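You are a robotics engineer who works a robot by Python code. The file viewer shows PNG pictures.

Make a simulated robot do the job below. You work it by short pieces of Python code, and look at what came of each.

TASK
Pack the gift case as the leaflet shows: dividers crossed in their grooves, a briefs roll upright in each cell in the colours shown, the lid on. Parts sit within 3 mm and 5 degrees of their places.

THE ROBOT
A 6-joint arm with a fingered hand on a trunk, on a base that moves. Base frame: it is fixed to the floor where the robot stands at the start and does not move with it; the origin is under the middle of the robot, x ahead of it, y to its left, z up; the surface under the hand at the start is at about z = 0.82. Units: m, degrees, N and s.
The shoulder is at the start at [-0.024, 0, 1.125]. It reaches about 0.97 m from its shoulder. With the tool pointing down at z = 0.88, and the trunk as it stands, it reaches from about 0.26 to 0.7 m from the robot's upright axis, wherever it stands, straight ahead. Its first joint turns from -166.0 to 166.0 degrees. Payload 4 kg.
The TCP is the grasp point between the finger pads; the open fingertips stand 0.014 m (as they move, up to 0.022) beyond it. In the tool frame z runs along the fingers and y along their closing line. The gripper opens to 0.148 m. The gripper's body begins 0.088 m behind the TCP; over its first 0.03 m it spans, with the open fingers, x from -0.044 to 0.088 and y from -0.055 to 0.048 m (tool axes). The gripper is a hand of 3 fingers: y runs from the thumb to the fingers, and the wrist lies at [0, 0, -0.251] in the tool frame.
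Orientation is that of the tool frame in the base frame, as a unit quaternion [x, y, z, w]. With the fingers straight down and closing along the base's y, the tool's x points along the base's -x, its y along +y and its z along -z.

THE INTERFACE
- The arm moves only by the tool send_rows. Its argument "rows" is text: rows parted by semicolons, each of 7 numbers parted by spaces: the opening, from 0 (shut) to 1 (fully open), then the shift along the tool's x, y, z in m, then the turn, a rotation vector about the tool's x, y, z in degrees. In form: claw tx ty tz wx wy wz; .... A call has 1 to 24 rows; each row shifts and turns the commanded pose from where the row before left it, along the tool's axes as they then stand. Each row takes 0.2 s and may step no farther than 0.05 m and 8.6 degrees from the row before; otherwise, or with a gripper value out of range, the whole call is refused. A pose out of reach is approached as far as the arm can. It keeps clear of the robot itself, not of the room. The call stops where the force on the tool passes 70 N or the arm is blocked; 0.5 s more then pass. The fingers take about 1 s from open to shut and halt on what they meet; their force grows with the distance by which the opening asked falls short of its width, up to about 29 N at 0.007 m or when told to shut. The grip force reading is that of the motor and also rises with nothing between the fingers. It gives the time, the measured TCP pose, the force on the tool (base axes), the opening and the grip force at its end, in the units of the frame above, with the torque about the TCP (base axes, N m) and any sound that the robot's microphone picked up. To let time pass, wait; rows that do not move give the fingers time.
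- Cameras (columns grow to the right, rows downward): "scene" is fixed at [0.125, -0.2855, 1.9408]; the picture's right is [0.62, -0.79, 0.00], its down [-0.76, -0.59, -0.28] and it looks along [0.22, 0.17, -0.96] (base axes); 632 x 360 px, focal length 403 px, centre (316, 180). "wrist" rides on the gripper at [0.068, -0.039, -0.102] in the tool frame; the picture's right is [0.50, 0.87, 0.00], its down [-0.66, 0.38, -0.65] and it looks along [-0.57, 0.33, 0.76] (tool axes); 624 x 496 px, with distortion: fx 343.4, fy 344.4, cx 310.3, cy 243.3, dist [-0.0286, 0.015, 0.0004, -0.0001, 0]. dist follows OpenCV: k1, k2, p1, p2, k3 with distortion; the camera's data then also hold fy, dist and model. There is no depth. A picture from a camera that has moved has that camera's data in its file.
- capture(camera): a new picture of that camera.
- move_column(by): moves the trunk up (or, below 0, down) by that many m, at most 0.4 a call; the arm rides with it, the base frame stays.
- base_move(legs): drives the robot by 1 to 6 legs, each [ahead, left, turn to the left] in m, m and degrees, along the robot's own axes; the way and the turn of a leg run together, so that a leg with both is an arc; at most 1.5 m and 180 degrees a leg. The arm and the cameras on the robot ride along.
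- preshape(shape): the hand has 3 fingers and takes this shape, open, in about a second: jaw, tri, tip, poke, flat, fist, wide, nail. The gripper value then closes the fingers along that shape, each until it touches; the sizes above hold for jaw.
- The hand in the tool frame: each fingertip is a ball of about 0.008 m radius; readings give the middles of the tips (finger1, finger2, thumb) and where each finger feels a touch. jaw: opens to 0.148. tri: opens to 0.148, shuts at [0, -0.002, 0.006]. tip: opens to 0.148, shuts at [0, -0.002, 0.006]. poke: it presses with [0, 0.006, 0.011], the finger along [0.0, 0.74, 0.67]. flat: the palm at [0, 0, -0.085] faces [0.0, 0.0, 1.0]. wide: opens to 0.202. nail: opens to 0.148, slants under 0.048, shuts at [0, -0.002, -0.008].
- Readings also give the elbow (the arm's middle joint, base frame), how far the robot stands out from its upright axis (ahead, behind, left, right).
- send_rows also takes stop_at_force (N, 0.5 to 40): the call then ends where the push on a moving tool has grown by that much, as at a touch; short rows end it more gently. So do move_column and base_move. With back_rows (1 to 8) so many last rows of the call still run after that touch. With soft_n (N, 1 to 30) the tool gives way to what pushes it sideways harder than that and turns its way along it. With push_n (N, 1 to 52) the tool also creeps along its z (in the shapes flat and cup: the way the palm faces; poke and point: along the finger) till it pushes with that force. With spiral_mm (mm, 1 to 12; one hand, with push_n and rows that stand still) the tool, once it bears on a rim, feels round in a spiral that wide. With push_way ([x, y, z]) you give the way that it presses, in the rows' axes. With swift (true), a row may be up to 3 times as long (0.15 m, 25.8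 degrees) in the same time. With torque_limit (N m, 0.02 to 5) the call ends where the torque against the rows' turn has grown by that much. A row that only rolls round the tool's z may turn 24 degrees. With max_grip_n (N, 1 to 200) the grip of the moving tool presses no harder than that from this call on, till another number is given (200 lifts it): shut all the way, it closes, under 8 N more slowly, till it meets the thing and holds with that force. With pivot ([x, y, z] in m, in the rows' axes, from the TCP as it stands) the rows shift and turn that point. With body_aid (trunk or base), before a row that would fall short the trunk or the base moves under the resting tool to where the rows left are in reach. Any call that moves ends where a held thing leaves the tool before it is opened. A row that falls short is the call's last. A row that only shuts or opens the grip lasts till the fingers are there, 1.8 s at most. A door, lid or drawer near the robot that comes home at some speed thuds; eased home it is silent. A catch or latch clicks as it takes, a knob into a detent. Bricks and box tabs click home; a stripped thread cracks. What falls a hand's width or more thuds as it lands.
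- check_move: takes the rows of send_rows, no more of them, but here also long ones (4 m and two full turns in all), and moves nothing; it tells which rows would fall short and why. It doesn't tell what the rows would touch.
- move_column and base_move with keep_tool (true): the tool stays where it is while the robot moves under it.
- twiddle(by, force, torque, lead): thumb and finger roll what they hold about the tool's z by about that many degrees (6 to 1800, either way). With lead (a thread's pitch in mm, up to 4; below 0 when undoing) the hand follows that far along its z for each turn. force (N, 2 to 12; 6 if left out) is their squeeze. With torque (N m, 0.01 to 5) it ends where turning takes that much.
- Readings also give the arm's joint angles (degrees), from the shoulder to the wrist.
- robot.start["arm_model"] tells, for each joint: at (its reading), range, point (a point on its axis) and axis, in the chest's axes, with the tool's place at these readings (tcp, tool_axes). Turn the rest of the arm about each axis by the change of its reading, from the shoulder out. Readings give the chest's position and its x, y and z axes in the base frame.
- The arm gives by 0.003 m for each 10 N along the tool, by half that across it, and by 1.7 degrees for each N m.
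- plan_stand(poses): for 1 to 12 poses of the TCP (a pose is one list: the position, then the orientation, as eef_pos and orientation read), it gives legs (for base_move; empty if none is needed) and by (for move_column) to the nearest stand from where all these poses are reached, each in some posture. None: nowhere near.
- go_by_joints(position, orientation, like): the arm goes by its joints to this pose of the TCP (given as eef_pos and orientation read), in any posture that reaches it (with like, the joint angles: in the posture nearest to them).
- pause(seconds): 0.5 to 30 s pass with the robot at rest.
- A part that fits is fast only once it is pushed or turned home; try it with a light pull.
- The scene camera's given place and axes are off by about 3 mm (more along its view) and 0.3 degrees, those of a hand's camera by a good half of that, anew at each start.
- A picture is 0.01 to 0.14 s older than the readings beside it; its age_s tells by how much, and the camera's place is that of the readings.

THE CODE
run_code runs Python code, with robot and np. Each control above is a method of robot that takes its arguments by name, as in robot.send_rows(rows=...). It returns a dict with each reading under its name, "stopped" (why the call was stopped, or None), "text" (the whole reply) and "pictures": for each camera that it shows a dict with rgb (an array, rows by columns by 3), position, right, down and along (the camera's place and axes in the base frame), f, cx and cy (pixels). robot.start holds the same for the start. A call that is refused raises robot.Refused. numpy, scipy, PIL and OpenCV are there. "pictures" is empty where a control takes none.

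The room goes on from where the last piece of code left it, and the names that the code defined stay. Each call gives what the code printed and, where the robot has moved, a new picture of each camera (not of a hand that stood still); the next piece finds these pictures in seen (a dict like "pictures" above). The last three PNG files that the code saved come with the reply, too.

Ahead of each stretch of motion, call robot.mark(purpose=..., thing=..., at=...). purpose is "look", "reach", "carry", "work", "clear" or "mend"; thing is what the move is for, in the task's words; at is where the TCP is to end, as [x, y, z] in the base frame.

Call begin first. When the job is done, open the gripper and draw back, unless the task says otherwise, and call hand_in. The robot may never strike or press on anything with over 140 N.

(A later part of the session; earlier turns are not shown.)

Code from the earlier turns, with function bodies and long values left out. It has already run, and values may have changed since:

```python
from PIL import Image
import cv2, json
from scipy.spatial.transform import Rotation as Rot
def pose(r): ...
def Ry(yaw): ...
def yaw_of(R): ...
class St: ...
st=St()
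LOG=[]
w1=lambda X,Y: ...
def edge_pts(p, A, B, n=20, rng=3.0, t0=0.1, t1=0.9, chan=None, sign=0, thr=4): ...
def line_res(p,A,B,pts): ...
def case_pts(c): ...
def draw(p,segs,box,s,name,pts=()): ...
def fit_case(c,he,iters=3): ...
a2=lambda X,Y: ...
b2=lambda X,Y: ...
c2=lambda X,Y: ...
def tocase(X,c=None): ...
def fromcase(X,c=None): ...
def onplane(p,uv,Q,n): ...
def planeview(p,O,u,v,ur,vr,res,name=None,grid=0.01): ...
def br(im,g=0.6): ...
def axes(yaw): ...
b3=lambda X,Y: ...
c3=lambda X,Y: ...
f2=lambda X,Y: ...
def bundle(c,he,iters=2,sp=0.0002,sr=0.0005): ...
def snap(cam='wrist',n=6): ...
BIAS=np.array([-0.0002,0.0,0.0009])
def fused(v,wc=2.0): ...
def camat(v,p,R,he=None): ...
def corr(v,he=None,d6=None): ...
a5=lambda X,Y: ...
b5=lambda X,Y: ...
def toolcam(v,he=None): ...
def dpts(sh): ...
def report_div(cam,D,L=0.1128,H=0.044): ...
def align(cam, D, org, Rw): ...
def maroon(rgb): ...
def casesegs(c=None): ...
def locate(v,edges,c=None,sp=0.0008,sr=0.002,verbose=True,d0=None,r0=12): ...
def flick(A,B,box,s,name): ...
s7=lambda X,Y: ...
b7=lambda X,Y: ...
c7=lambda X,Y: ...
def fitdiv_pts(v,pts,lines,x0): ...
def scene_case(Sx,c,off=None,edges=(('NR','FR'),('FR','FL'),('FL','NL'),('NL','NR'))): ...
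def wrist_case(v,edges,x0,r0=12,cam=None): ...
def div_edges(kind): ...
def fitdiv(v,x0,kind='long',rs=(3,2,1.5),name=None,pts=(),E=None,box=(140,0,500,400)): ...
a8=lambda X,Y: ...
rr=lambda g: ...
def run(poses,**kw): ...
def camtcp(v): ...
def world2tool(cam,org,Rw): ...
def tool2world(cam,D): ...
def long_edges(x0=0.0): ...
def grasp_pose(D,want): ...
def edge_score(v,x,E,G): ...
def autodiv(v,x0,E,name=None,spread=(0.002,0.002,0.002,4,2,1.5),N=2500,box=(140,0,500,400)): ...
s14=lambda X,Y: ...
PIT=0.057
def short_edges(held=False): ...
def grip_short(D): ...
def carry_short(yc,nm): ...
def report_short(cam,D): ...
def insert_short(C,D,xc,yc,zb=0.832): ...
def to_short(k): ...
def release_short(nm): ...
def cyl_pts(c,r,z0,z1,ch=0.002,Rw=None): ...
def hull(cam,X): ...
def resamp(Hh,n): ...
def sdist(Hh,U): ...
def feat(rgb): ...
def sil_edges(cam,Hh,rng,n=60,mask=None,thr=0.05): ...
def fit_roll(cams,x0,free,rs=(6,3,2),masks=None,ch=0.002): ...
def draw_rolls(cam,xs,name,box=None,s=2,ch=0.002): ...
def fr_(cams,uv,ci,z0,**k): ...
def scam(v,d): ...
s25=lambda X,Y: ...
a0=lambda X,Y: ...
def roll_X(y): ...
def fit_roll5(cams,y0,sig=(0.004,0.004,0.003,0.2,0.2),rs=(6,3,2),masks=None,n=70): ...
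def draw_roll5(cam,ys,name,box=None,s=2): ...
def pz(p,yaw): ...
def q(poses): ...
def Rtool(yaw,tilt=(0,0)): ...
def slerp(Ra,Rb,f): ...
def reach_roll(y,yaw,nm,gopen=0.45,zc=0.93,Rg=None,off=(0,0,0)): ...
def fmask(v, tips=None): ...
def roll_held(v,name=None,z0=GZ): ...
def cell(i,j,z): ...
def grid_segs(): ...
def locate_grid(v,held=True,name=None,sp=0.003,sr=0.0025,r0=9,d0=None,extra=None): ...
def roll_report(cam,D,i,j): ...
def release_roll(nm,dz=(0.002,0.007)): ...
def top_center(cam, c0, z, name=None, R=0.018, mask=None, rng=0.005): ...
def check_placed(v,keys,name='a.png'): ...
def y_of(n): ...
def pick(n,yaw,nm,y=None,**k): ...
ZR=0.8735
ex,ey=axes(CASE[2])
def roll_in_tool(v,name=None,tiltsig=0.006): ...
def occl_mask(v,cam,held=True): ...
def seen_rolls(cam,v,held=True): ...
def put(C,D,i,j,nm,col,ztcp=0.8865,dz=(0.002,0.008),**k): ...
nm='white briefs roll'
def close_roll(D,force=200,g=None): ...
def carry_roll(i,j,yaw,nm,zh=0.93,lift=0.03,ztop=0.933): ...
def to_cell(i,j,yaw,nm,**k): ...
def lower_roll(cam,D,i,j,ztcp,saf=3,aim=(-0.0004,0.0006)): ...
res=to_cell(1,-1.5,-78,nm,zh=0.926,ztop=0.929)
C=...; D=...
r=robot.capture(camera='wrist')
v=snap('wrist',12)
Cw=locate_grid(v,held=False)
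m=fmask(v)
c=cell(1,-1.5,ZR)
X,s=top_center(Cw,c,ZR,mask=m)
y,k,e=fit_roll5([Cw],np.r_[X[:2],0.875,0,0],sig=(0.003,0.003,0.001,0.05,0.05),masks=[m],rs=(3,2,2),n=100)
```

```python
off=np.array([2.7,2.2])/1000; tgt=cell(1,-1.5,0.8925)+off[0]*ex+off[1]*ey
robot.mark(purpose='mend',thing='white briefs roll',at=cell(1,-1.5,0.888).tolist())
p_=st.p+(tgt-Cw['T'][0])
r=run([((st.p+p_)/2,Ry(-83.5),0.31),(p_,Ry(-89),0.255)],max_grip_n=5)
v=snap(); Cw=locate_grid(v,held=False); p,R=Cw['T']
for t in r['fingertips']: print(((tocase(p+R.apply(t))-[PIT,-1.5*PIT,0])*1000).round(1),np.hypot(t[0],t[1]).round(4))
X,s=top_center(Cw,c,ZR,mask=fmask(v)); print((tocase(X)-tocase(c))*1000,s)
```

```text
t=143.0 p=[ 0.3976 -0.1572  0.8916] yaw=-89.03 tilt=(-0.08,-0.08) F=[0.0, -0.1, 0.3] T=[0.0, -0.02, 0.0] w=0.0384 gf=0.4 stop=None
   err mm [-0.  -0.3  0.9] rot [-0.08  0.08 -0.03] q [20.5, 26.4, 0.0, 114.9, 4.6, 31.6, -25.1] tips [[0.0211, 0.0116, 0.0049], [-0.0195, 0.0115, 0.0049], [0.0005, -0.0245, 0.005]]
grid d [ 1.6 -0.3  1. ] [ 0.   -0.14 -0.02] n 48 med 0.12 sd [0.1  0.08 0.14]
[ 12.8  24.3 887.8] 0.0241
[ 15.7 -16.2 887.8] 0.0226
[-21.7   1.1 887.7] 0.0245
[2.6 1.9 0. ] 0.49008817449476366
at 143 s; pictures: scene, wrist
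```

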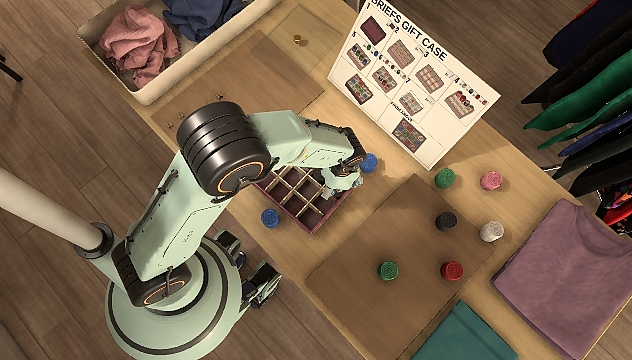

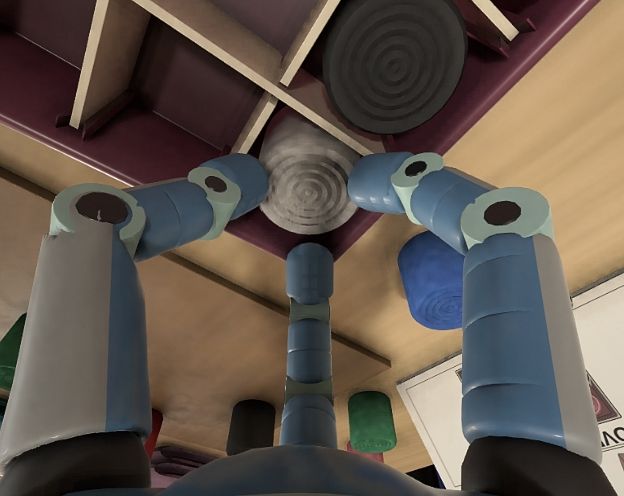

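```python
p_=st.p-0.0008*ey
r=run([(p_-[0,0,0.0018*k],st.R,st.g) for k in range(1,6)],stop_at_force=2)
def tipinfo(i,j):
    global Cw,v
    v=snap(); Cw=locate_grid(v,held=False); p,R=Cw['T']; c=cell(i,j,ZR); T=[]
    for t in st.last['fingertips']: T.append((tocase(p+R.apply(t))-[i*PIT,j*PIT,0])*1000)
    print(np.round(T,1),'mean',np.mean(T,0).round(1))
    X,s=top_center(Cw,c,ZR,mask=fmask(v),R=0.015); print('roll',((tocase(X)-tocase(c))*1000).round(1),round(s,2))
tipinfo(1,-1.5)
```

```text
t=144.2 p=[ 0.3987 -0.157   0.8887] yaw=-89.03 tilt=(0.00,-0.16) F=[-0.9, 0.5, 2.3] T=[0.0, -0.04, -0.03] w=0.0383 gf=0.1 stop=stopped in row 4: the force on the tool changed by as much as was asked; the commanded pose now lies on the row's line, as far along as the tool got
   err mm [1.1 0.7 0.9] rot [-0.16 -0.   -0.03] q [20.5, 26.7, 0.0, 114.9, 4.7, 31.3, -25.3] tips [[0.0231, 0.0142, 0.0051], [-0.0226, 0.0123, 0.0067], [-0.0003, -0.0269, 0.0056]]
    touch: [-, [-0.0289, 0.0118, 0.0109], -]
grid d [ 1.3 -0.6  1.5] [ 0.03 -0.1   0.1 ] n 47 med 0.12 sd [0.09 0.07 0.14]
[[ 15.6  26.  885. ]
 [ 17.1 -19.7 883.5]
 [-23.6  -0.4 884.5]] mean [  3.    1.9 884.3]
roll [2.5 2.  0. ] 0.53
at 144 s; pictures: scene, wrist
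```

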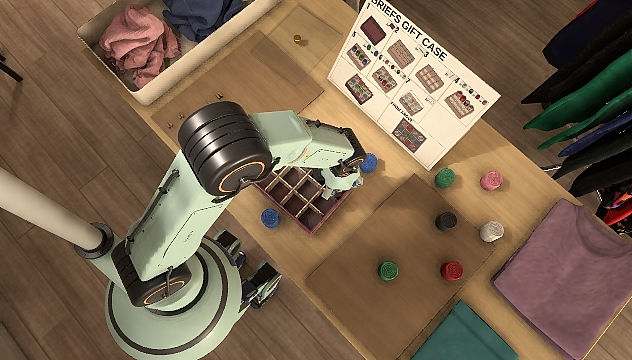

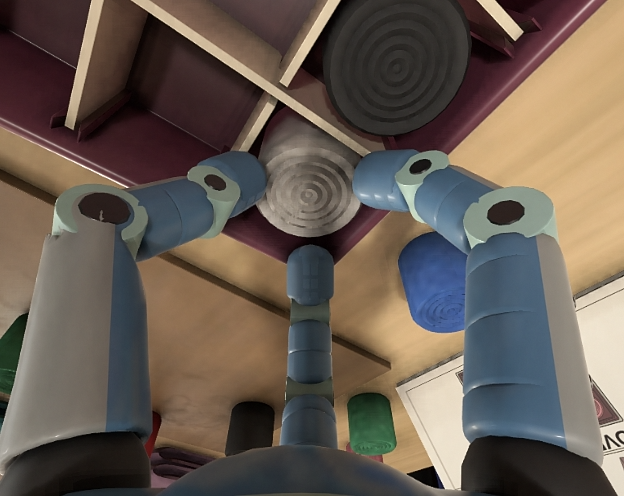

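```python
def rebase():
    p,R=pose(st.last); st.p=p-BIAS; st.R=R
r=run([(st.p.copy(),st.R,0.22)]+[(st.p.copy(),st.R,0.22)]*3,push_n=3)
print(r['text'])
tipinfo(1,-1.5)
```

```text
t=145.6 p=[ 0.3988 -0.1579  0.8871] yaw=-89.03 tilt=(0.00,0.00) F=[-0.1, 0.2, 4.1] T=[0.08, -0.04, 0.0] w=0.0321 gf=0.1 stop=None
   err mm [ 1.2 -0.2 -0.7] rot [ 0.    0.   -0.03] q [20.6, 27.0, 0.0, 114.9, 4.9, 31.1, -25.7] tips [[0.0203, 0.0105, 0.0053], [-0.0206, 0.012, 0.0051], [0.0003, -0.0237, 0.0058]]
    mean force: [0.12, -0.18, 2.09]
    touch: [[0.0186, 0.0103, 0.0133], -, -]
clock: 145.6
eef_pos: [0.3988, -0.1579, 0.8871]
orientation: [0.701, 0.713, 0.0, 0.0]
contact_force: [-0.1, 0.2, 4.1]
mean force: [0.12, -0.18, 2.09]
torque: [0.08, -0.04, 0.0]
width: 0.0321
finger_force: 0.1
shape: jaw
fingertips: [[0.0203, 0.0105, 0.0053], [-0.0206, 0.012, 0.0051], [0.0003, -0.0237, 0.0058]]
touch: [[0.0186, 0.0103, 0.0133], -, -]
joint angles: [20.6, 27.0, 0.0, 114.9, 4.9, 31.1, -25.7]
elbow: [0.2061, -0.0749, 1.4144]
joints allow a turn about the tool's z of: [200.0, -140.0]
trunk travel left (down, up): [-0.275, 0.042]
robot x, y, heading: [-0.0012, -0.0001, 0.2]
stands out: [0.458, 0.278, 0.352, 0.26]
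chest position: [-0.0537, -0.0001, 1.1297]
chest axes: [[0.9912, 0.0, -0.1321], [0.0, 1.0, 0.0], [0.1321, 0.0, 0.9912]]
grid d [ 1.6 -0.5  0.3] [ 0.03 -0.19  0.08] n 46 med 0.13 sd [0.1  0.07 0.15]
[[ 12.2  22.7 883.1]
 [ 16.7 -18.  883.4]
 [-20.4   0.2 882.6]] mean [  2.8   1.6 883. ]
roll [3.2 1.9 0. ] 0.48
at 146 s; pictures: scene, wrist
```

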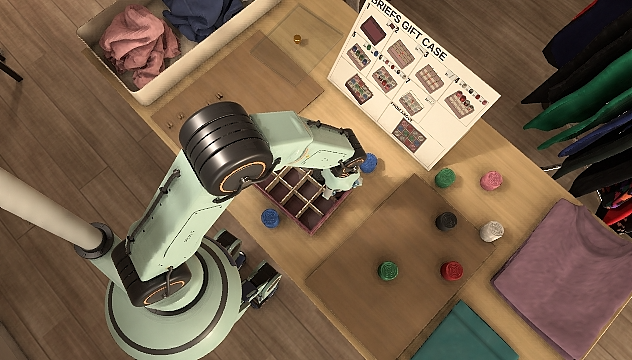

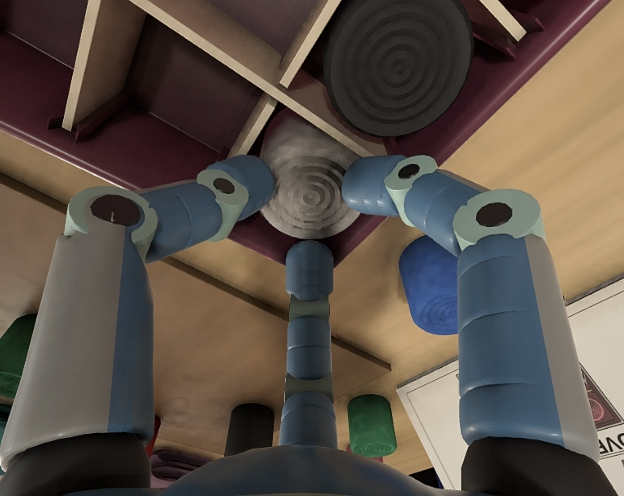

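```python
d=-(3.0*ex+2.2*ey); d=d/np.linalg.norm(d)*0.004
p0=st.p.copy(); pm0=pose(st.last)[0]
r=run([(p0+d*k/4,st.R,st.g) for k in range(1,5)],push_n=3)
print('moved',((pose(r)[0]-pm0)*1000).round(1))
tipinfo(1,-1.5)
```

```text
t=146.9 p=[ 0.3971 -0.1588  0.8888] yaw=-89.03 tilt=(0.16,-0.16) F=[0.3, 0.7, 4.5] T=[0.12, -0.04, 0.0] w=0.0314 gf=0.0 stop=None
   err mm [2.9 1.1 1. ] rot [-0.16 -0.16 -0.03] q [21.0, 26.6, 0.0, 115.4, 5.3, 30.9, -26.4] tips [[0.0217, 0.0133, 0.006], [-0.0197, 0.012, 0.0059], [0.0003, -0.0237, 0.0058]]
    touch: [[0.0204, 0.0124, 0.0157], [-0.0272, 0.0107, 0.011], -]
moved [-1.7 -0.9  1.7]
grid d [1.7 0.1 1.5] [-0.   -0.27  0.04] n 48 med 0.16 sd [0.11 0.08 0.14]
[[ 12.3  22.9 884.1]
 [ 14.1 -18.5 884.3]
 [-23.   -1.2 884.1]] mean [  1.2   1.1 884.2]
roll [3.  3.3 0. ] 0.46
at 147 s; pictures: scene, wrist
```

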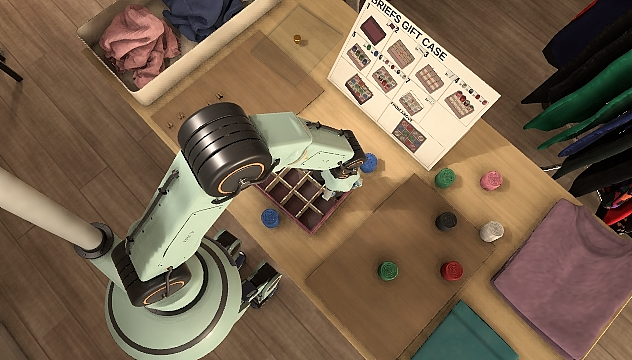

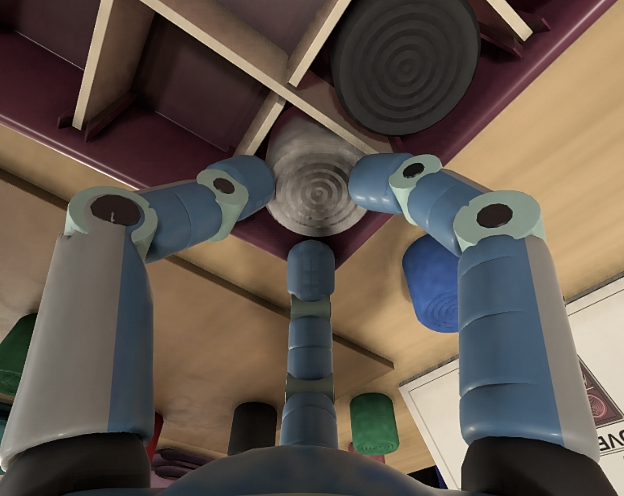

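```python
u=np.radians(62); a=np.array([-np.sin(u),np.cos(u),0]); Rt=Rot.from_rotvec(a*np.radians(1.8))*st.R
p0=st.p.copy(); pm0=pose(st.last)[0]
r=run([(p0+[0,0,0.0003],slerp(st.R,Rt,0.5),0.19),(p0+[0,0,0.0005],Rt,0.19),(p0+[0,0,0.0005],Rt,0.19)],push_n=2.5,max_grip_n=10)
print('moved',((pose(r)[0]-pm0)*1000).round(1))
tipinfo(1,-1.5)
```

```text
t=148.0 p=[ 0.3956 -0.161   0.8874] yaw=-89.02 tilt=(-0.80,-1.47) F=[-0.2, 0.5, 2.6] T=[0.03, -0.02, 0.01] w=0.0278 gf=0.2 stop=None
   err mm [ 1.4 -1.1 -0.9] rot [ 0.12 -0.05 -0.03] q [20.1, 26.8, 0.0, 115.1, 1.7, 31.3, -22.5] tips [[0.0175, 0.01, 0.0057], [-0.019, 0.0113, 0.0061], [-0.0003, -0.0226, 0.0057]]
    touch: [[0.0156, 0.0102, 0.0141], -, -]
moved [-1.5 -2.2 -1.4]
grid d [ 1.2 -0.1  0.6] [ 0.02 -0.15  0.07] n 47 med 0.14 sd [0.11 0.07 0.15]
[[  8.2  17.3 882.6]
 [ 12.2 -19.  883.2]
 [-23.   -2.8 883.5]] mean [ -0.9  -1.5 883.1]
roll [2.4 2.4 0. ] 0.37
at 148 s; pictures: scene, wrist
```

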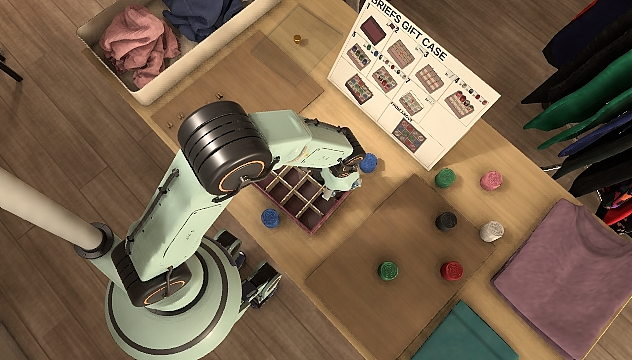

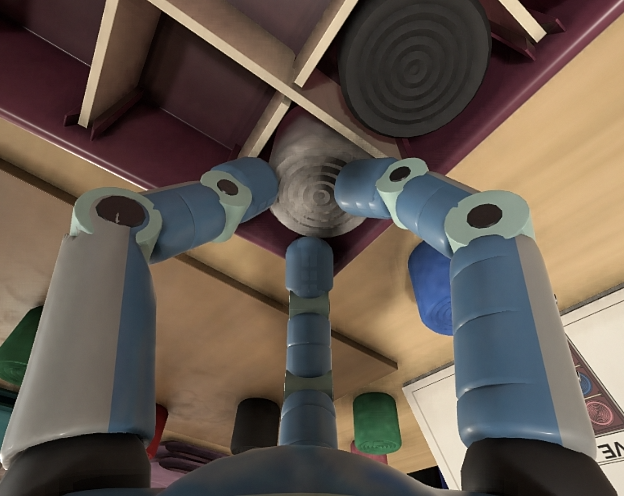

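```python
def cellview(cam,i,j,name,W=0.04,res=0.0001):
    im=br(planeview(cam,cell(i,j,ZR),-ey,ex,(-W,W),(-W,W),res,grid=0),0.8); n=im.shape[0]//2
    for rr in (0.003,0.0232): cv2.circle(im,(n,n),int(rr/res),(0,255,255),1)
    Image.fromarray(im).save(name)
v=snap('wrist',12); cellview(locate_grid(v,held=False),1,-1.5,'a.png')
```

```text
grid d [ 1.2 -0.1  0.6] [ 0.02 -0.16  0.07] n 47 med 0.14 sd [0.11 0.07 0.15]
at 148 s; pictures: a.png
```

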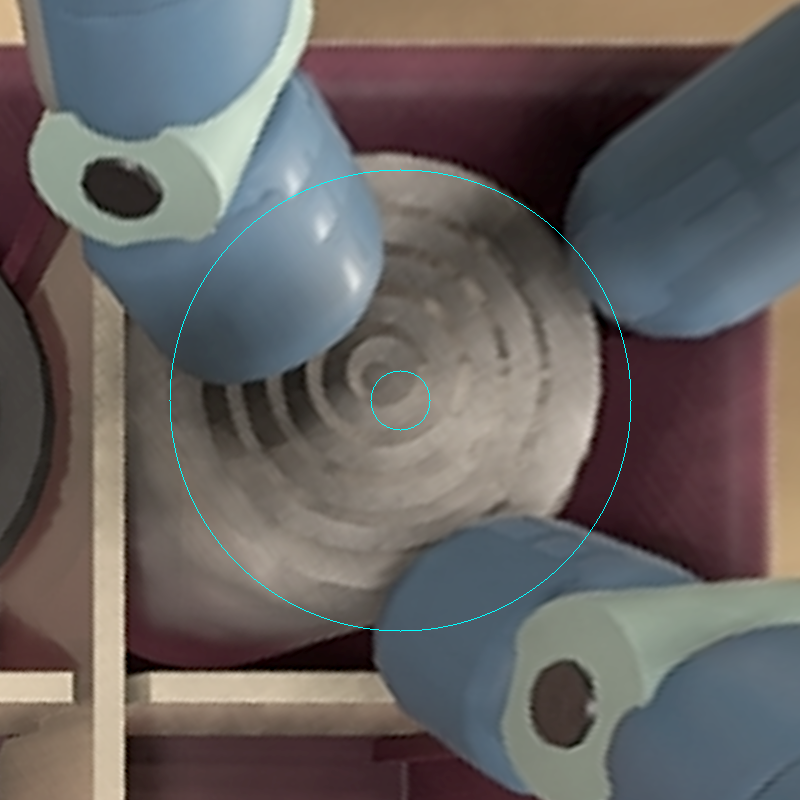

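```python
pm0,Rm0=pose(st.last); tip=np.array(st.last['fingertips'][0]); st.p=np.r_[st.p[:2],pm0[2]-0.0009]
piv=st.p+st.R.apply(tip); R1=st.R
d=np.cos(np.radians(-122))*ex+np.sin(np.radians(-122))*ey
pl=[]
for k in range(1,7):
    Rk=Rot.from_rotvec(a*np.radians(6*min(1,k/3)))*R1
    pl.append((piv+d*0.0048*k/6-Rk.apply(tip),Rk,st.g))
pl+= [pl[-1]]*2
r=run(pl,push_n=2.5)
tipinfo(1,-1.5); cellview(Cw,1,-1.5,'a.png')
```

```text
t=150.1 p=[ 0.3939 -0.1617  0.8916] yaw=-88.89 tilt=(-3.59,-6.74) F=[0.5, 1.1, 4.0] T=[0.11, -0.06, 0.04] w=0.0278 gf=0.1 stop=None
   err mm [2.1 1.4 3. ] rot [ 0.12 -0.08 -0.11] q [17.2, 26.7, 0.0, 114.5, -9.8, 33.3, -9.8] tips [[0.0201, 0.0109, 0.0063], [-0.019, 0.0113, 0.0061], [-0.0003, -0.0226, 0.0057]]
    mean force: [0.12, 0.65, 4.06]
    touch: [[0.0199, 0.0094, 0.0162], -, -]
grid d [1.6 0.2 2.3] [-0.02 -0.28  0.09] n 48 med 0.21 sd [0.11 0.08 0.15]
[[  7.   17.1 883.6]
 [ 10.4 -21.6 888.4]
 [-24.8  -5.4 888.6]] mean [ -2.4  -3.3 886.9]
roll [3.9 1.3 0. ] 0.47
at 150 s; pictures: scene, wrist, a.png
```

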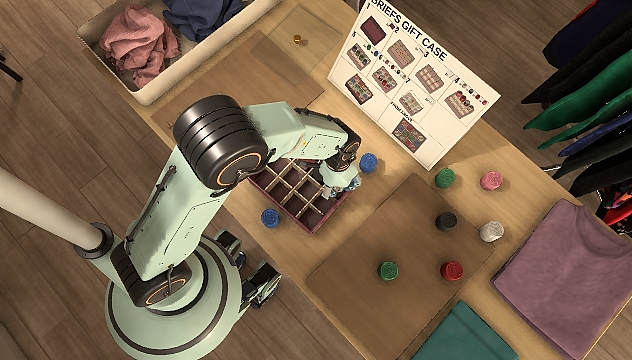

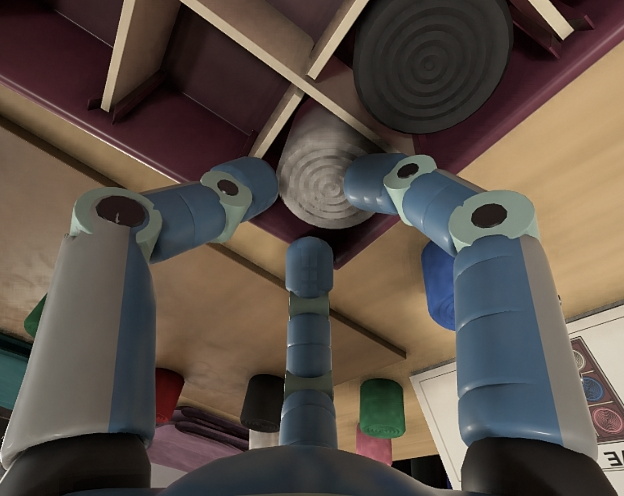

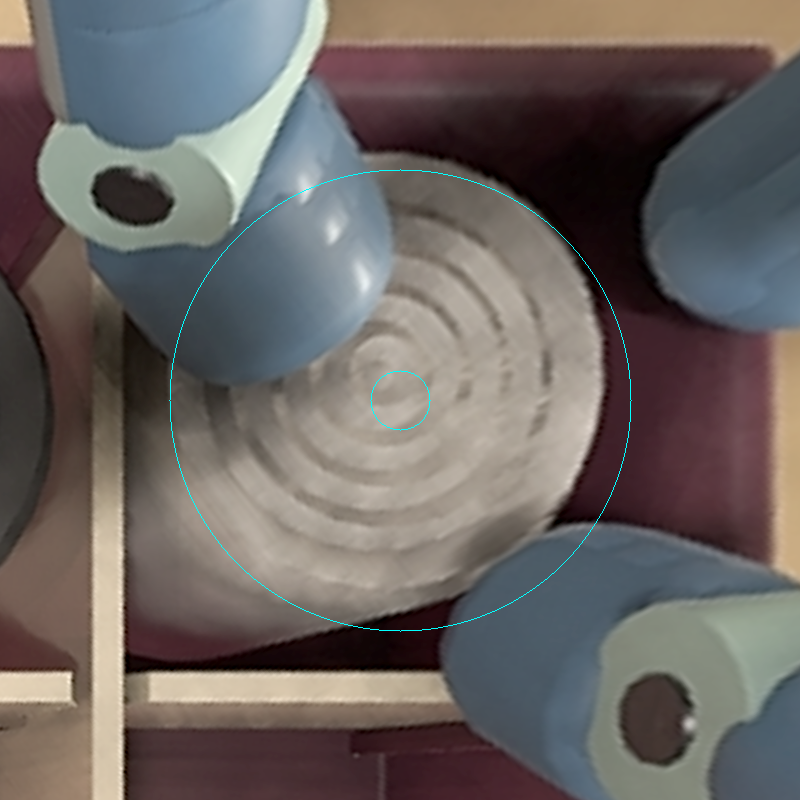

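```python
pm0,Rm0=pose(st.last); p0=st.p.copy()
pl=[(p0+d*0.004*k/4,st.R,st.g) for k in range(1,5)]; pl+=[pl[-1]]*2
r=run(pl,push_n=2.5)
print('moved',((pose(r)[0]-pm0)*1000).round(1))
tipinfo(1,-1.5); cellview(Cw,1,-1.5,'a.png')
```

```text
t=151.5 p=[ 0.3909 -0.1648  0.8911] yaw=-88.63 tilt=(-3.57,-7.07) F=[0.3, 0.4, 1.4] T=[-0.04, -0.04, 0.05] w=0.0282 gf=0.0 stop=None
   err mm [1.4 1.6 2.5] rot [-0.2  -0.06  0.15] q [17.5, 26.7, 0.0, 114.8, -10.2, 33.0, -9.8] tips [[0.0195, 0.0106, 0.0059], [-0.0173, 0.0106, 0.0057], [-0.0003, -0.0226, 0.0057]]
    mean force: [0.5, 0.09, 1.72]
    touch: [-, [-0.019, 0.0063, 0.0149], -]
moved [-3.  -3.1 -0.5]
grid d [ 1.4 -0.1  1.9] [-0.04 -0.16  0.07] n 47 med 0.17 sd [0.1  0.08 0.16]
[[  4.3  12.9 883.3]
 [  7.2 -23.5 887.9]
 [-27.2  -9.  888. ]] mean [ -5.2  -6.5 886.4]
roll [1.8 1.7 0. ] 0.41
at 152 s; pictures: scene, wrist, a.png
```

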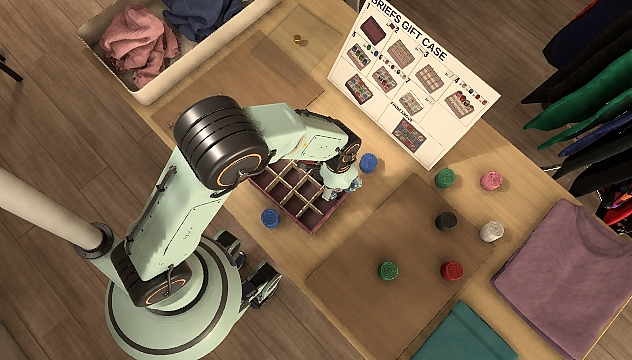

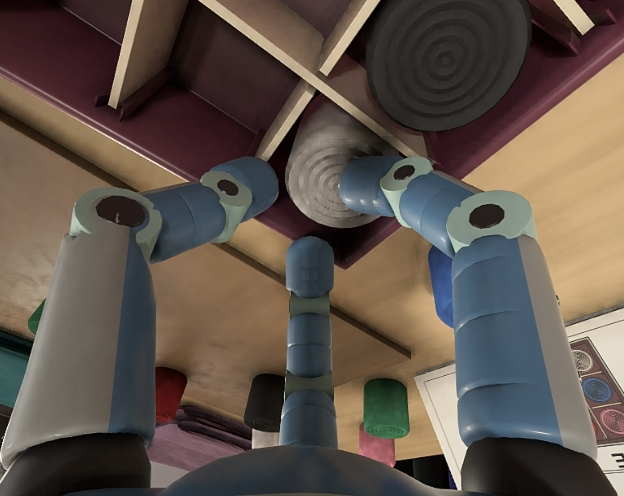

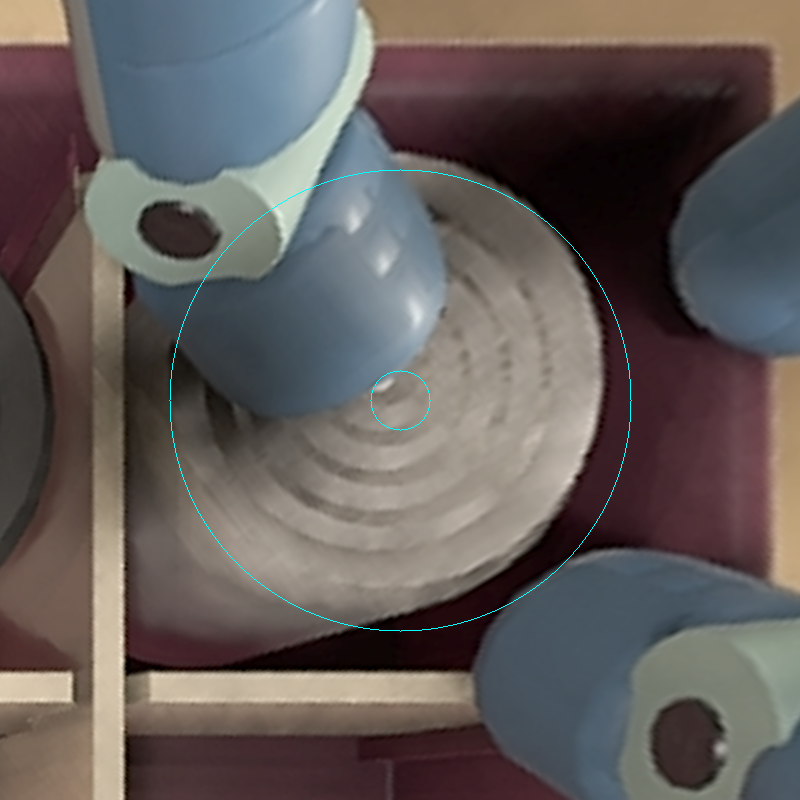

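```python
pm,Rm=Cw['T']; tipS=np.array([0.007,0.004,0.006])
dd=np.cos(np.radians(-118))*ex+np.sin(np.radians(-118))*ey
rc=cell(1,-1.5,0)+0.0024*ex+0.002*ey
Rn=Rot.from_rotvec(a*np.radians(6))*Ry(-89)
goal=np.r_[(rc-dd*0.0225)[:2],0.8875]-Rn.apply(tipS)
pv=pose(st.last)[0]; goal_cmd=goal-(pm-pv)-BIAS
st.p=np.r_[st.p[:2],pv[2]-0.0015]
r=run([(st.p+[0,0,0.003],st.R,0.1),((st.p+goal_cmd)/2+[0,0,0.002],slerp(st.R,Rn,0.5),0),(goal_cmd,Rn,0)],max_grip_n=10)
tipinfo(1,-1.5)
```

```text
t=152.6 p=[ 0.4088 -0.1432  0.8922] yaw=-88.88 tilt=(-2.87,-5.53) F=[0.6, 0.9, 0.5] T=[0.01, 0.02, 0.0] w=0.0020 gf=0.2 stop=None
   err mm [ 2.4  0.9 -0.2] rot [-0.24  0.05 -0.02] q [15.2, 27.1, 0.0, 113.1, -7.2, 34.0, -10.1] tips [[0.0086, 0.0054, 0.006], [-0.0076, 0.0052, 0.0059], [0.0003, -0.0086, 0.006]]
grid d [1.1 0.3 0.7] [-0.02 -0.08  0.12] n 53 med 0.12 sd [0.08 0.09 0.17]
[[ 15.6  25.3 886.7]
 [ 16.7   9.2 888.3]
 [  2.3  16.1 888.2]] mean [ 11.6  16.9 887.7]
code71:15: RuntimeWarning: invalid value encountered in scalar divide
  return -(w[m]*cs[m]**8/np.sqrt(r[m])).sum()/(w[m]/np.sqrt(r[m])).sum()
roll [-1.9 -5.5  0. ] nan
at 153 s; pictures: scene, wrist
```

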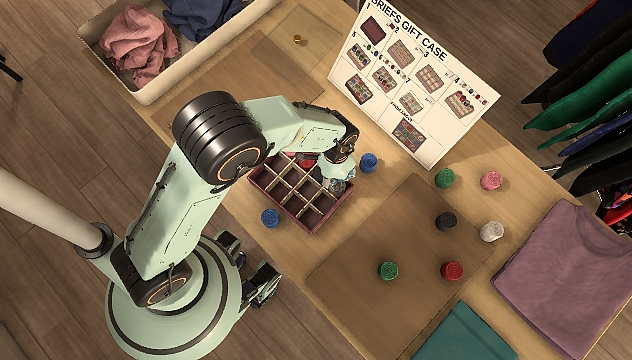

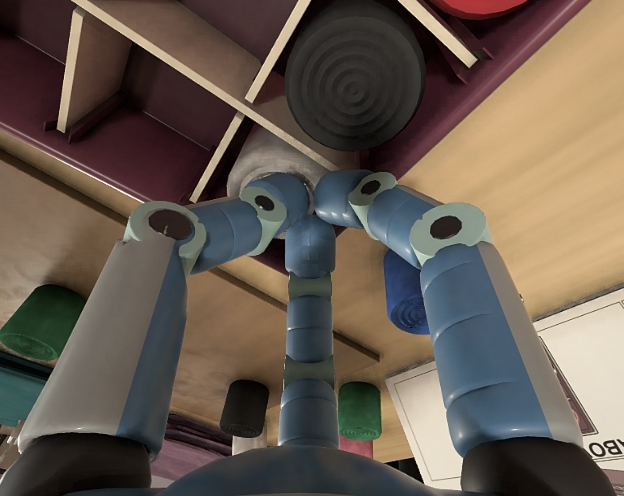

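```python
p0=st.p.copy()
pl=[(p0+dd*0.003-[0,0,0.0005],st.R,0),(p0+dd*0.0062-[0,0,0.0015],st.R,0)]+[(p0+dd*(0.0062+0.0001*k)-[0,0,0.0015+0.0008*k],st.R,0) for k in range(1,8)]
r=run(pl,stop_at_force=3)
def tips_only(i,j):
    global Cw,v
    v=snap(); Cw=locate_grid(v,held=False); p,R=Cw['T']
    print(np.round([(tocase(p+R.apply(t))-[i*PIT,j*PIT,0])*1000 for t in st.last['fingertips']],1))
tips_only(1,-1.5); cellview(Cw,1,-1.5,'a.png')
```

```text
t=154.7 p=[ 0.4041 -0.1493  0.8885] yaw=-88.89 tilt=(-2.79,-5.28) F=[-0.1, 0.0, 0.7] T=[0.02, 0.02, 0.0] w=0.0000 gf=10.1 stop=stopped in row 8: the force on the tool changed by as much as was asked; the commanded pose now lies on the row's line, as far along as the tool got
   err mm [1.1 0.4 0.8] rot [ 0.   -0.03 -0.02] q [16.2, 27.4, 0.0, 113.5, -7.0, 33.3, -11.2] tips [[0.0063, 0.0035, 0.0065], [-0.0055, 0.0043, 0.0061], [-0.0001, -0.006, 0.0063]]
grid d [ 1.5 -0.3  1.6] [-0.06 -0.12  0.11] n 52 med 0.13 sd [0.09 0.08 0.18]
[[ 10.7  16.2 883.1]
 [ 12.4   4.6 884.5]
 [  1.7   9.2 884.3]]
at 155 s; pictures: scene, wrist, a.png
```

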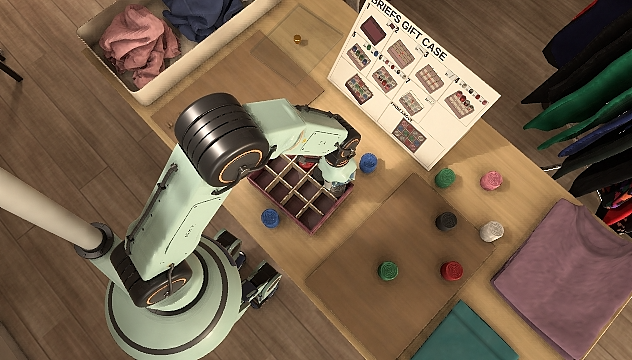

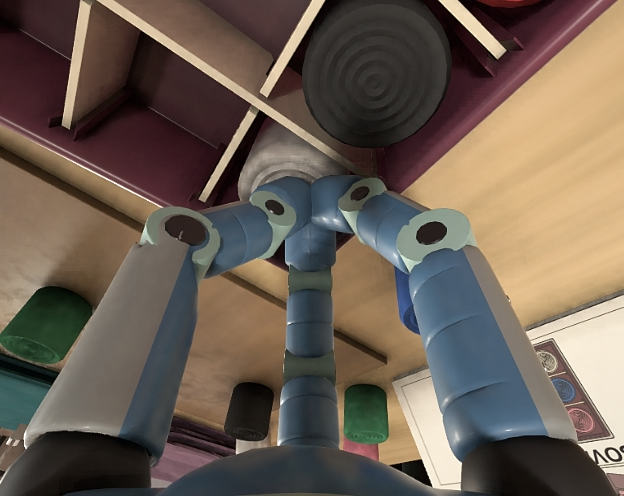

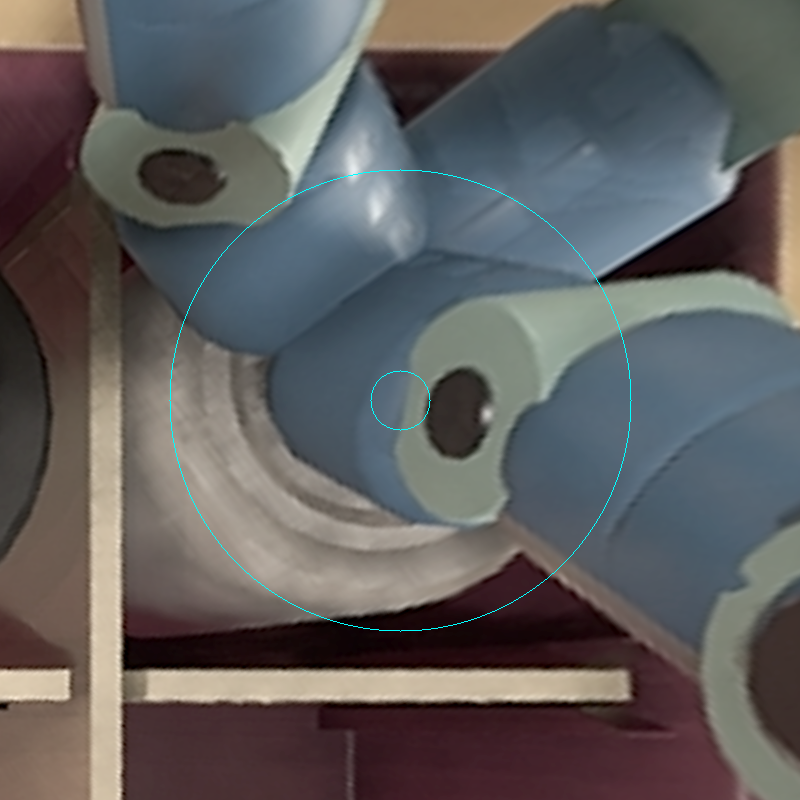

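```python
p0=st.p-[0,0,0.0015]; pm0=pose(st.last)[0]
pl=[(p0,st.R,0)]+[(p0+dd*0.001*k,st.R,0) for k in range(1,5)]; pl+=[pl[-1]]*2
r=run(pl)
print('moved',((pose(r)[0]-pm0)*1000).round(1))
tips_only(1,-1.5); cellview(Cw,1,-1.5,'a.png')
```

```text
t=156.2 p=[ 0.4035 -0.1541  0.8887] yaw=-88.89 tilt=(-2.79,-5.28) F=[0.6, 0.6, 2.6] T=[-0.02, -0.01, -0.02] w=0.0000 gf=10.3 stop=None
   err mm [ 2.6 -1.   2.5] rot [ 0.   -0.03 -0.02] q [16.6, 27.3, 0.0, 113.6, -6.9, 33.1, -11.7] tips [[0.0063, 0.0035, 0.0065], [-0.0055, 0.0043, 0.0061], [-0.0001, -0.006, 0.0063]]
    mean force: [1.01, 0.68, 3.65]
moved [-0.6 -4.8  0.2]
grid d [1.5 0.8 2.5] [-0.06 -0.31  0.11] n 53 med 0.13 sd [0.09 0.09 0.19]
[[  9.4  13.4 883. ]
 [ 11.1   1.8 884.5]
 [  0.4   6.4 884.2]]
at 156 s; pictures: scene, wrist, a.png
```

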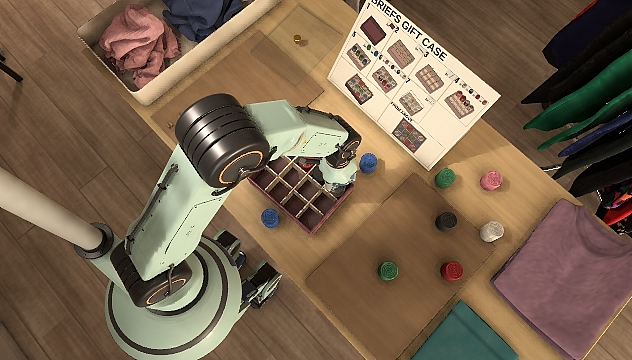

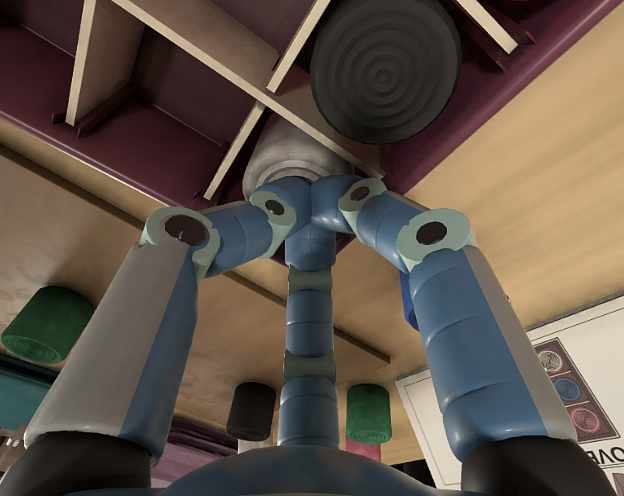

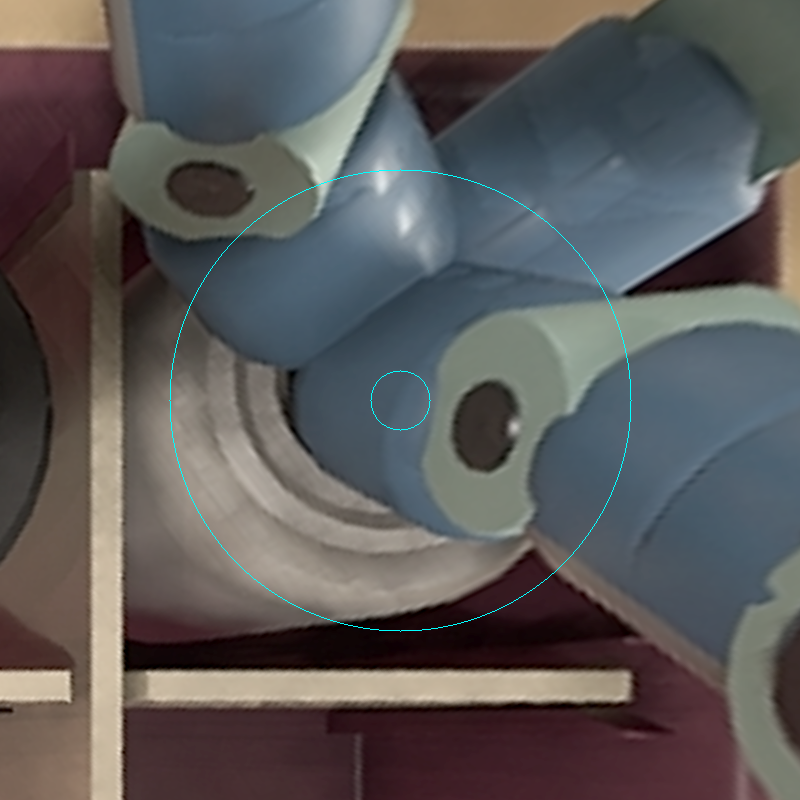

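```python
u=np.radians(61); a=np.array([-np.sin(u),np.cos(u),0])
Rn=Rot.from_rotvec(a*np.radians(11))*Ry(-89); g1=0.31; rho=0.008+(g1*0.1475-0.0012)/2
tipS=np.array([rho*0.866,rho*0.5,0.006])
dd=np.cos(np.radians(-115))*ex+np.sin(np.radians(-115))*ey
goal=np.r_[(rc-dd*0.0305)[:2],0.8855]-Rn.apply(tipS)
goal_cmd=goal-np.array([0.0014,-0.0002,0.0012])-BIAS
print(goal_cmd-st.p)
r=run([(st.p+[0,0,0.005],st.R,0.0),((st.p+goal_cmd)/2+[0,0,0.006],slerp(st.R,Rn,0.5),0.2),(goal_cmd+[0,0,0.002],Rn,g1),(goal_cmd,Rn,g1)])
tips_only(1,-1.5); cellview(Cw,1,-1.5,'a.png')
X,s=top_center(Cw,cell(1,-1.5,ZR),ZR,mask=fmask(v)); print('roll',((tocase(X)-tocase(cell(1,-1.5,ZR)))*1000).round(1),round(s,2))
```

```text
[-0.0029 -0.0027  0.0088]
t=157.4 p=[ 0.3998 -0.1553  0.895 ] yaw=-88.57 tilt=(-5.33,-9.32) F=[-0.8, 0.4, -0.4] T=[-0.01, -0.01, -0.01] w=0.0452 gf=0.1 stop=None
   err mm [ 1.8  0.6 -0.1] rot [ 0.24  0.02 -0.04] q [14.5, 27.0, 0.0, 112.9, -14.7, 36.5, -3.2] tips [[0.0272, 0.0146, 0.0063], [-0.027, 0.0151, 0.0064], [-0.0005, -0.0303, 0.0061]]
grid d [ 1.2 -0.   1.9] [ 0.06 -0.08  0.06] n 47 med 0.20 sd [0.11 0.09 0.15]
[[ 15.   31.  885.7]
 [ 20.  -22.3 894.4]
 [-27.3   0.8 894.7]]
roll [2.5 1.8 0. ] 0.58
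at 157 s; pictures: scene, wrist, a.png
```

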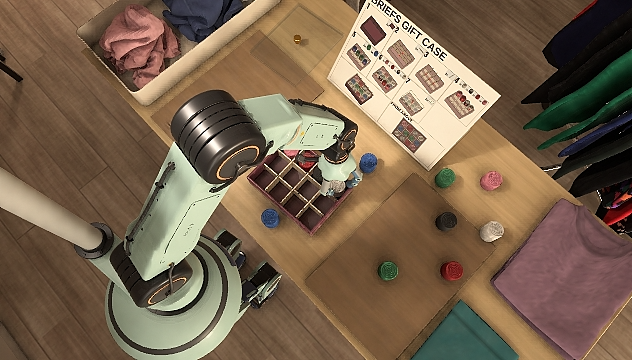

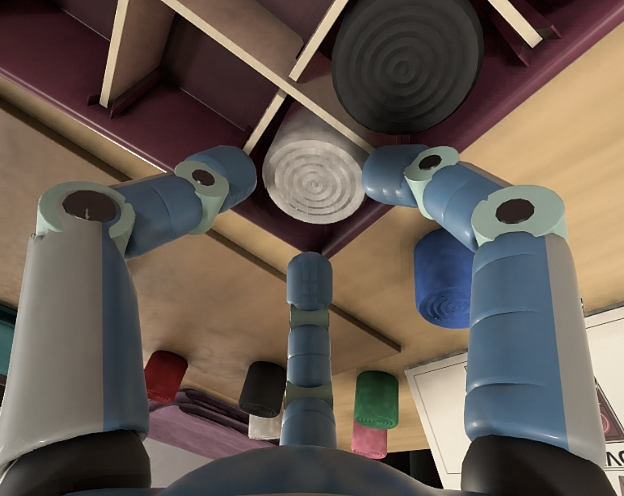

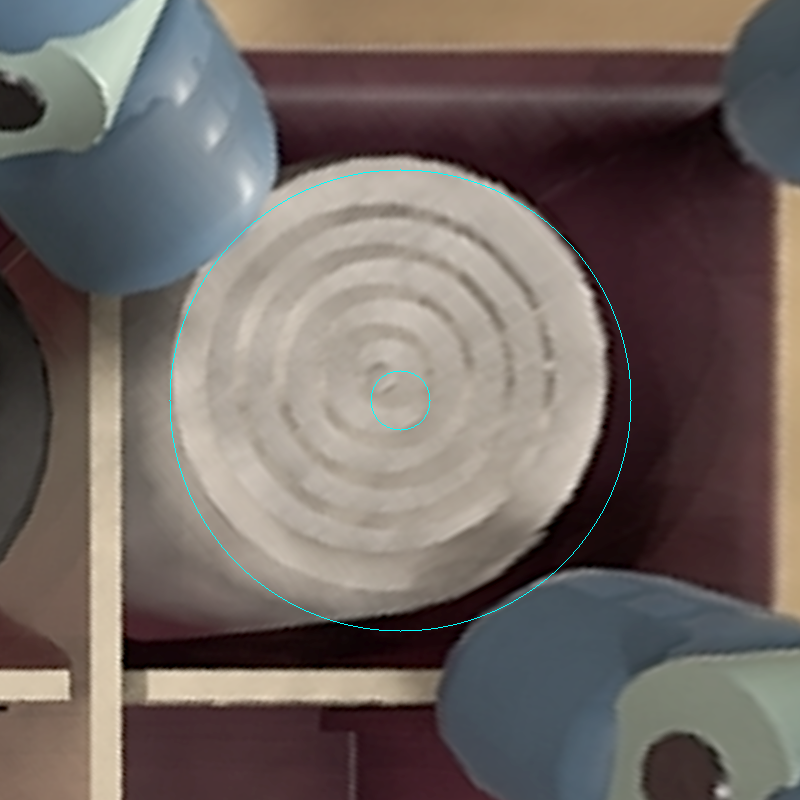

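```python
p0=st.p.copy(); dd=np.cos(np.radians(-117))*ex+np.sin(np.radians(-117))*ey
pl=[(p0+dd*s-[0,0,h],st.R,st.g) for s,h in((0.0012,0.002),(0.0024,0.0036),(0.0036,0.0047),(0.0052,0.0047),(0.0068,0.0047),(0.0085,0.0047))]
r=run(pl,stop_at_force=3)
tips_only(1,-1.5); cellview(Cw,1,-1.5,'a.png')
X,s=top_center(Cw,cell(1,-1.5,ZR),ZR,mask=fmask(v)); print('roll',((tocase(X)-tocase(cell(1,-1.5,ZR)))*1000).round(1),round(s,2))
```

```text
t=158.9 p=[ 0.3956 -0.1633  0.8904] yaw=-88.57 tilt=(-5.33,-9.32) F=[0.6, 0.0, 0.6] T=[0.01, 0.02, 0.0] w=0.0455 gf=0.1 stop=None
   err mm [ 1.8 -0.1  0. ] rot [ 0.24  0.02 -0.04] q [15.5, 27.5, 0.0, 113.3, -14.9, 35.4, -4.0] tips [[0.0274, 0.0158, 0.0073], [-0.027, 0.0151, 0.0064], [-0.0005, -0.0303, 0.0061]]
grid d [1.7 0.6 1.7] [ 0.04 -0.18  0.17] n 44 med 0.22 sd [0.11 0.08 0.15]
[[ 12.9  23.9 879.6]
 [ 16.8 -29.5 889.4]
 [-30.5  -6.5 889.6]]
roll [1.8 0.1 0. ] 0.56
at 159 s; pictures: scene, wrist, a.png
```

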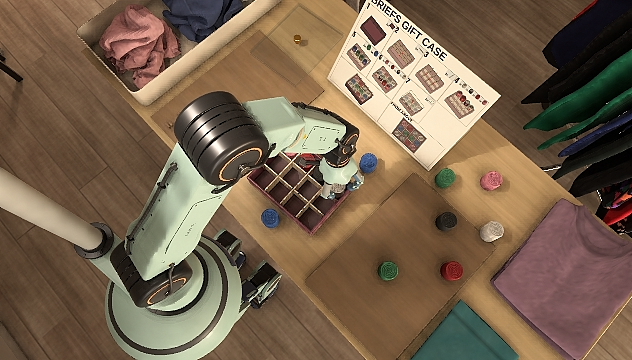

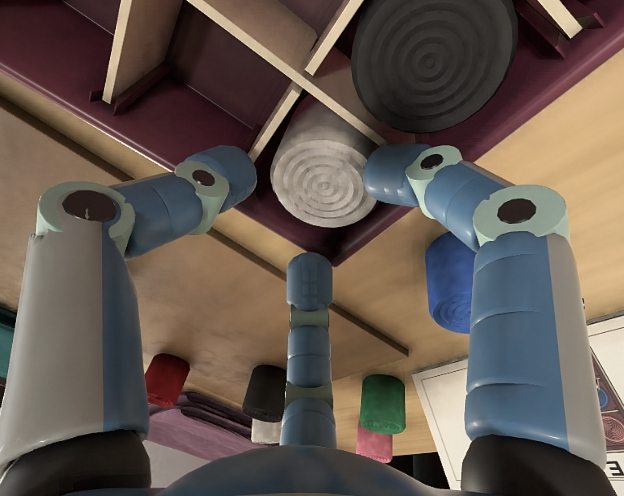

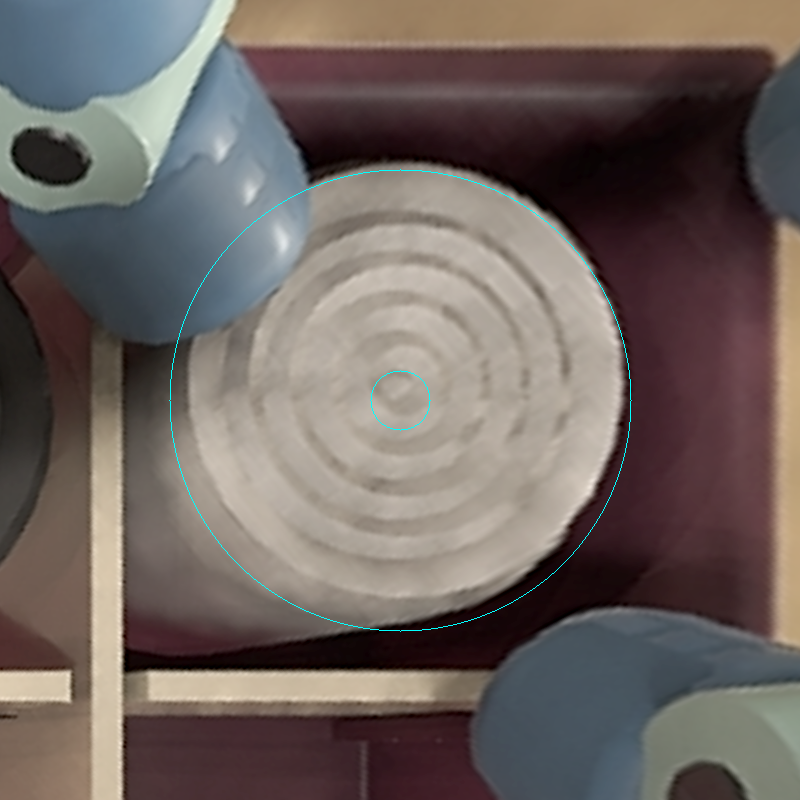

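```python
p0=st.p.copy(); robot.mark(purpose='clear',thing='white briefs roll',at=(p0+[0,0,0.012]).tolist())
r=run([(p0+[0,0,0.004],st.R,0.33),(p0+[0.002,0.001,0.012],slerp(st.R,Ry(-89),0.4),0.36)])
v=snap(); Cw,o=check_placed(v,[(1,-1.5),(1,-0.5)],None); cellview(Cw,1,-1.5,'a.png')
```

```text
t=159.8 p=[ 0.3971 -0.1618  0.9035] yaw=-89.02 tilt=(-3.11,-5.93) F=[0.1, -0.1, -0.3] T=[0.01, -0.03, 0.01] w=0.0526 gf=0.0 stop=None
   err mm [1.3 0.4 1.1] rot [-0.18 -0.1  -0.18] q [17.7, 25.5, 0.0, 113.8, -7.4, 34.9, -12.4] tips [[0.0299, 0.0172, 0.0059], [-0.03, 0.0169, 0.0058], [0.0001, -0.0351, 0.0061]]
grid d [1.3 0.  0.9] [ 0.02 -0.08  0.11] n 51 med 0.13 sd [0.12 0.1  0.15]
(1, -1.5) white off mm [1.8 0.1] score 0.57
(1, -0.5) dark off mm [-1.3  0.5] score 0.71
at 160 s; pictures: scene, wrist, a.png
```

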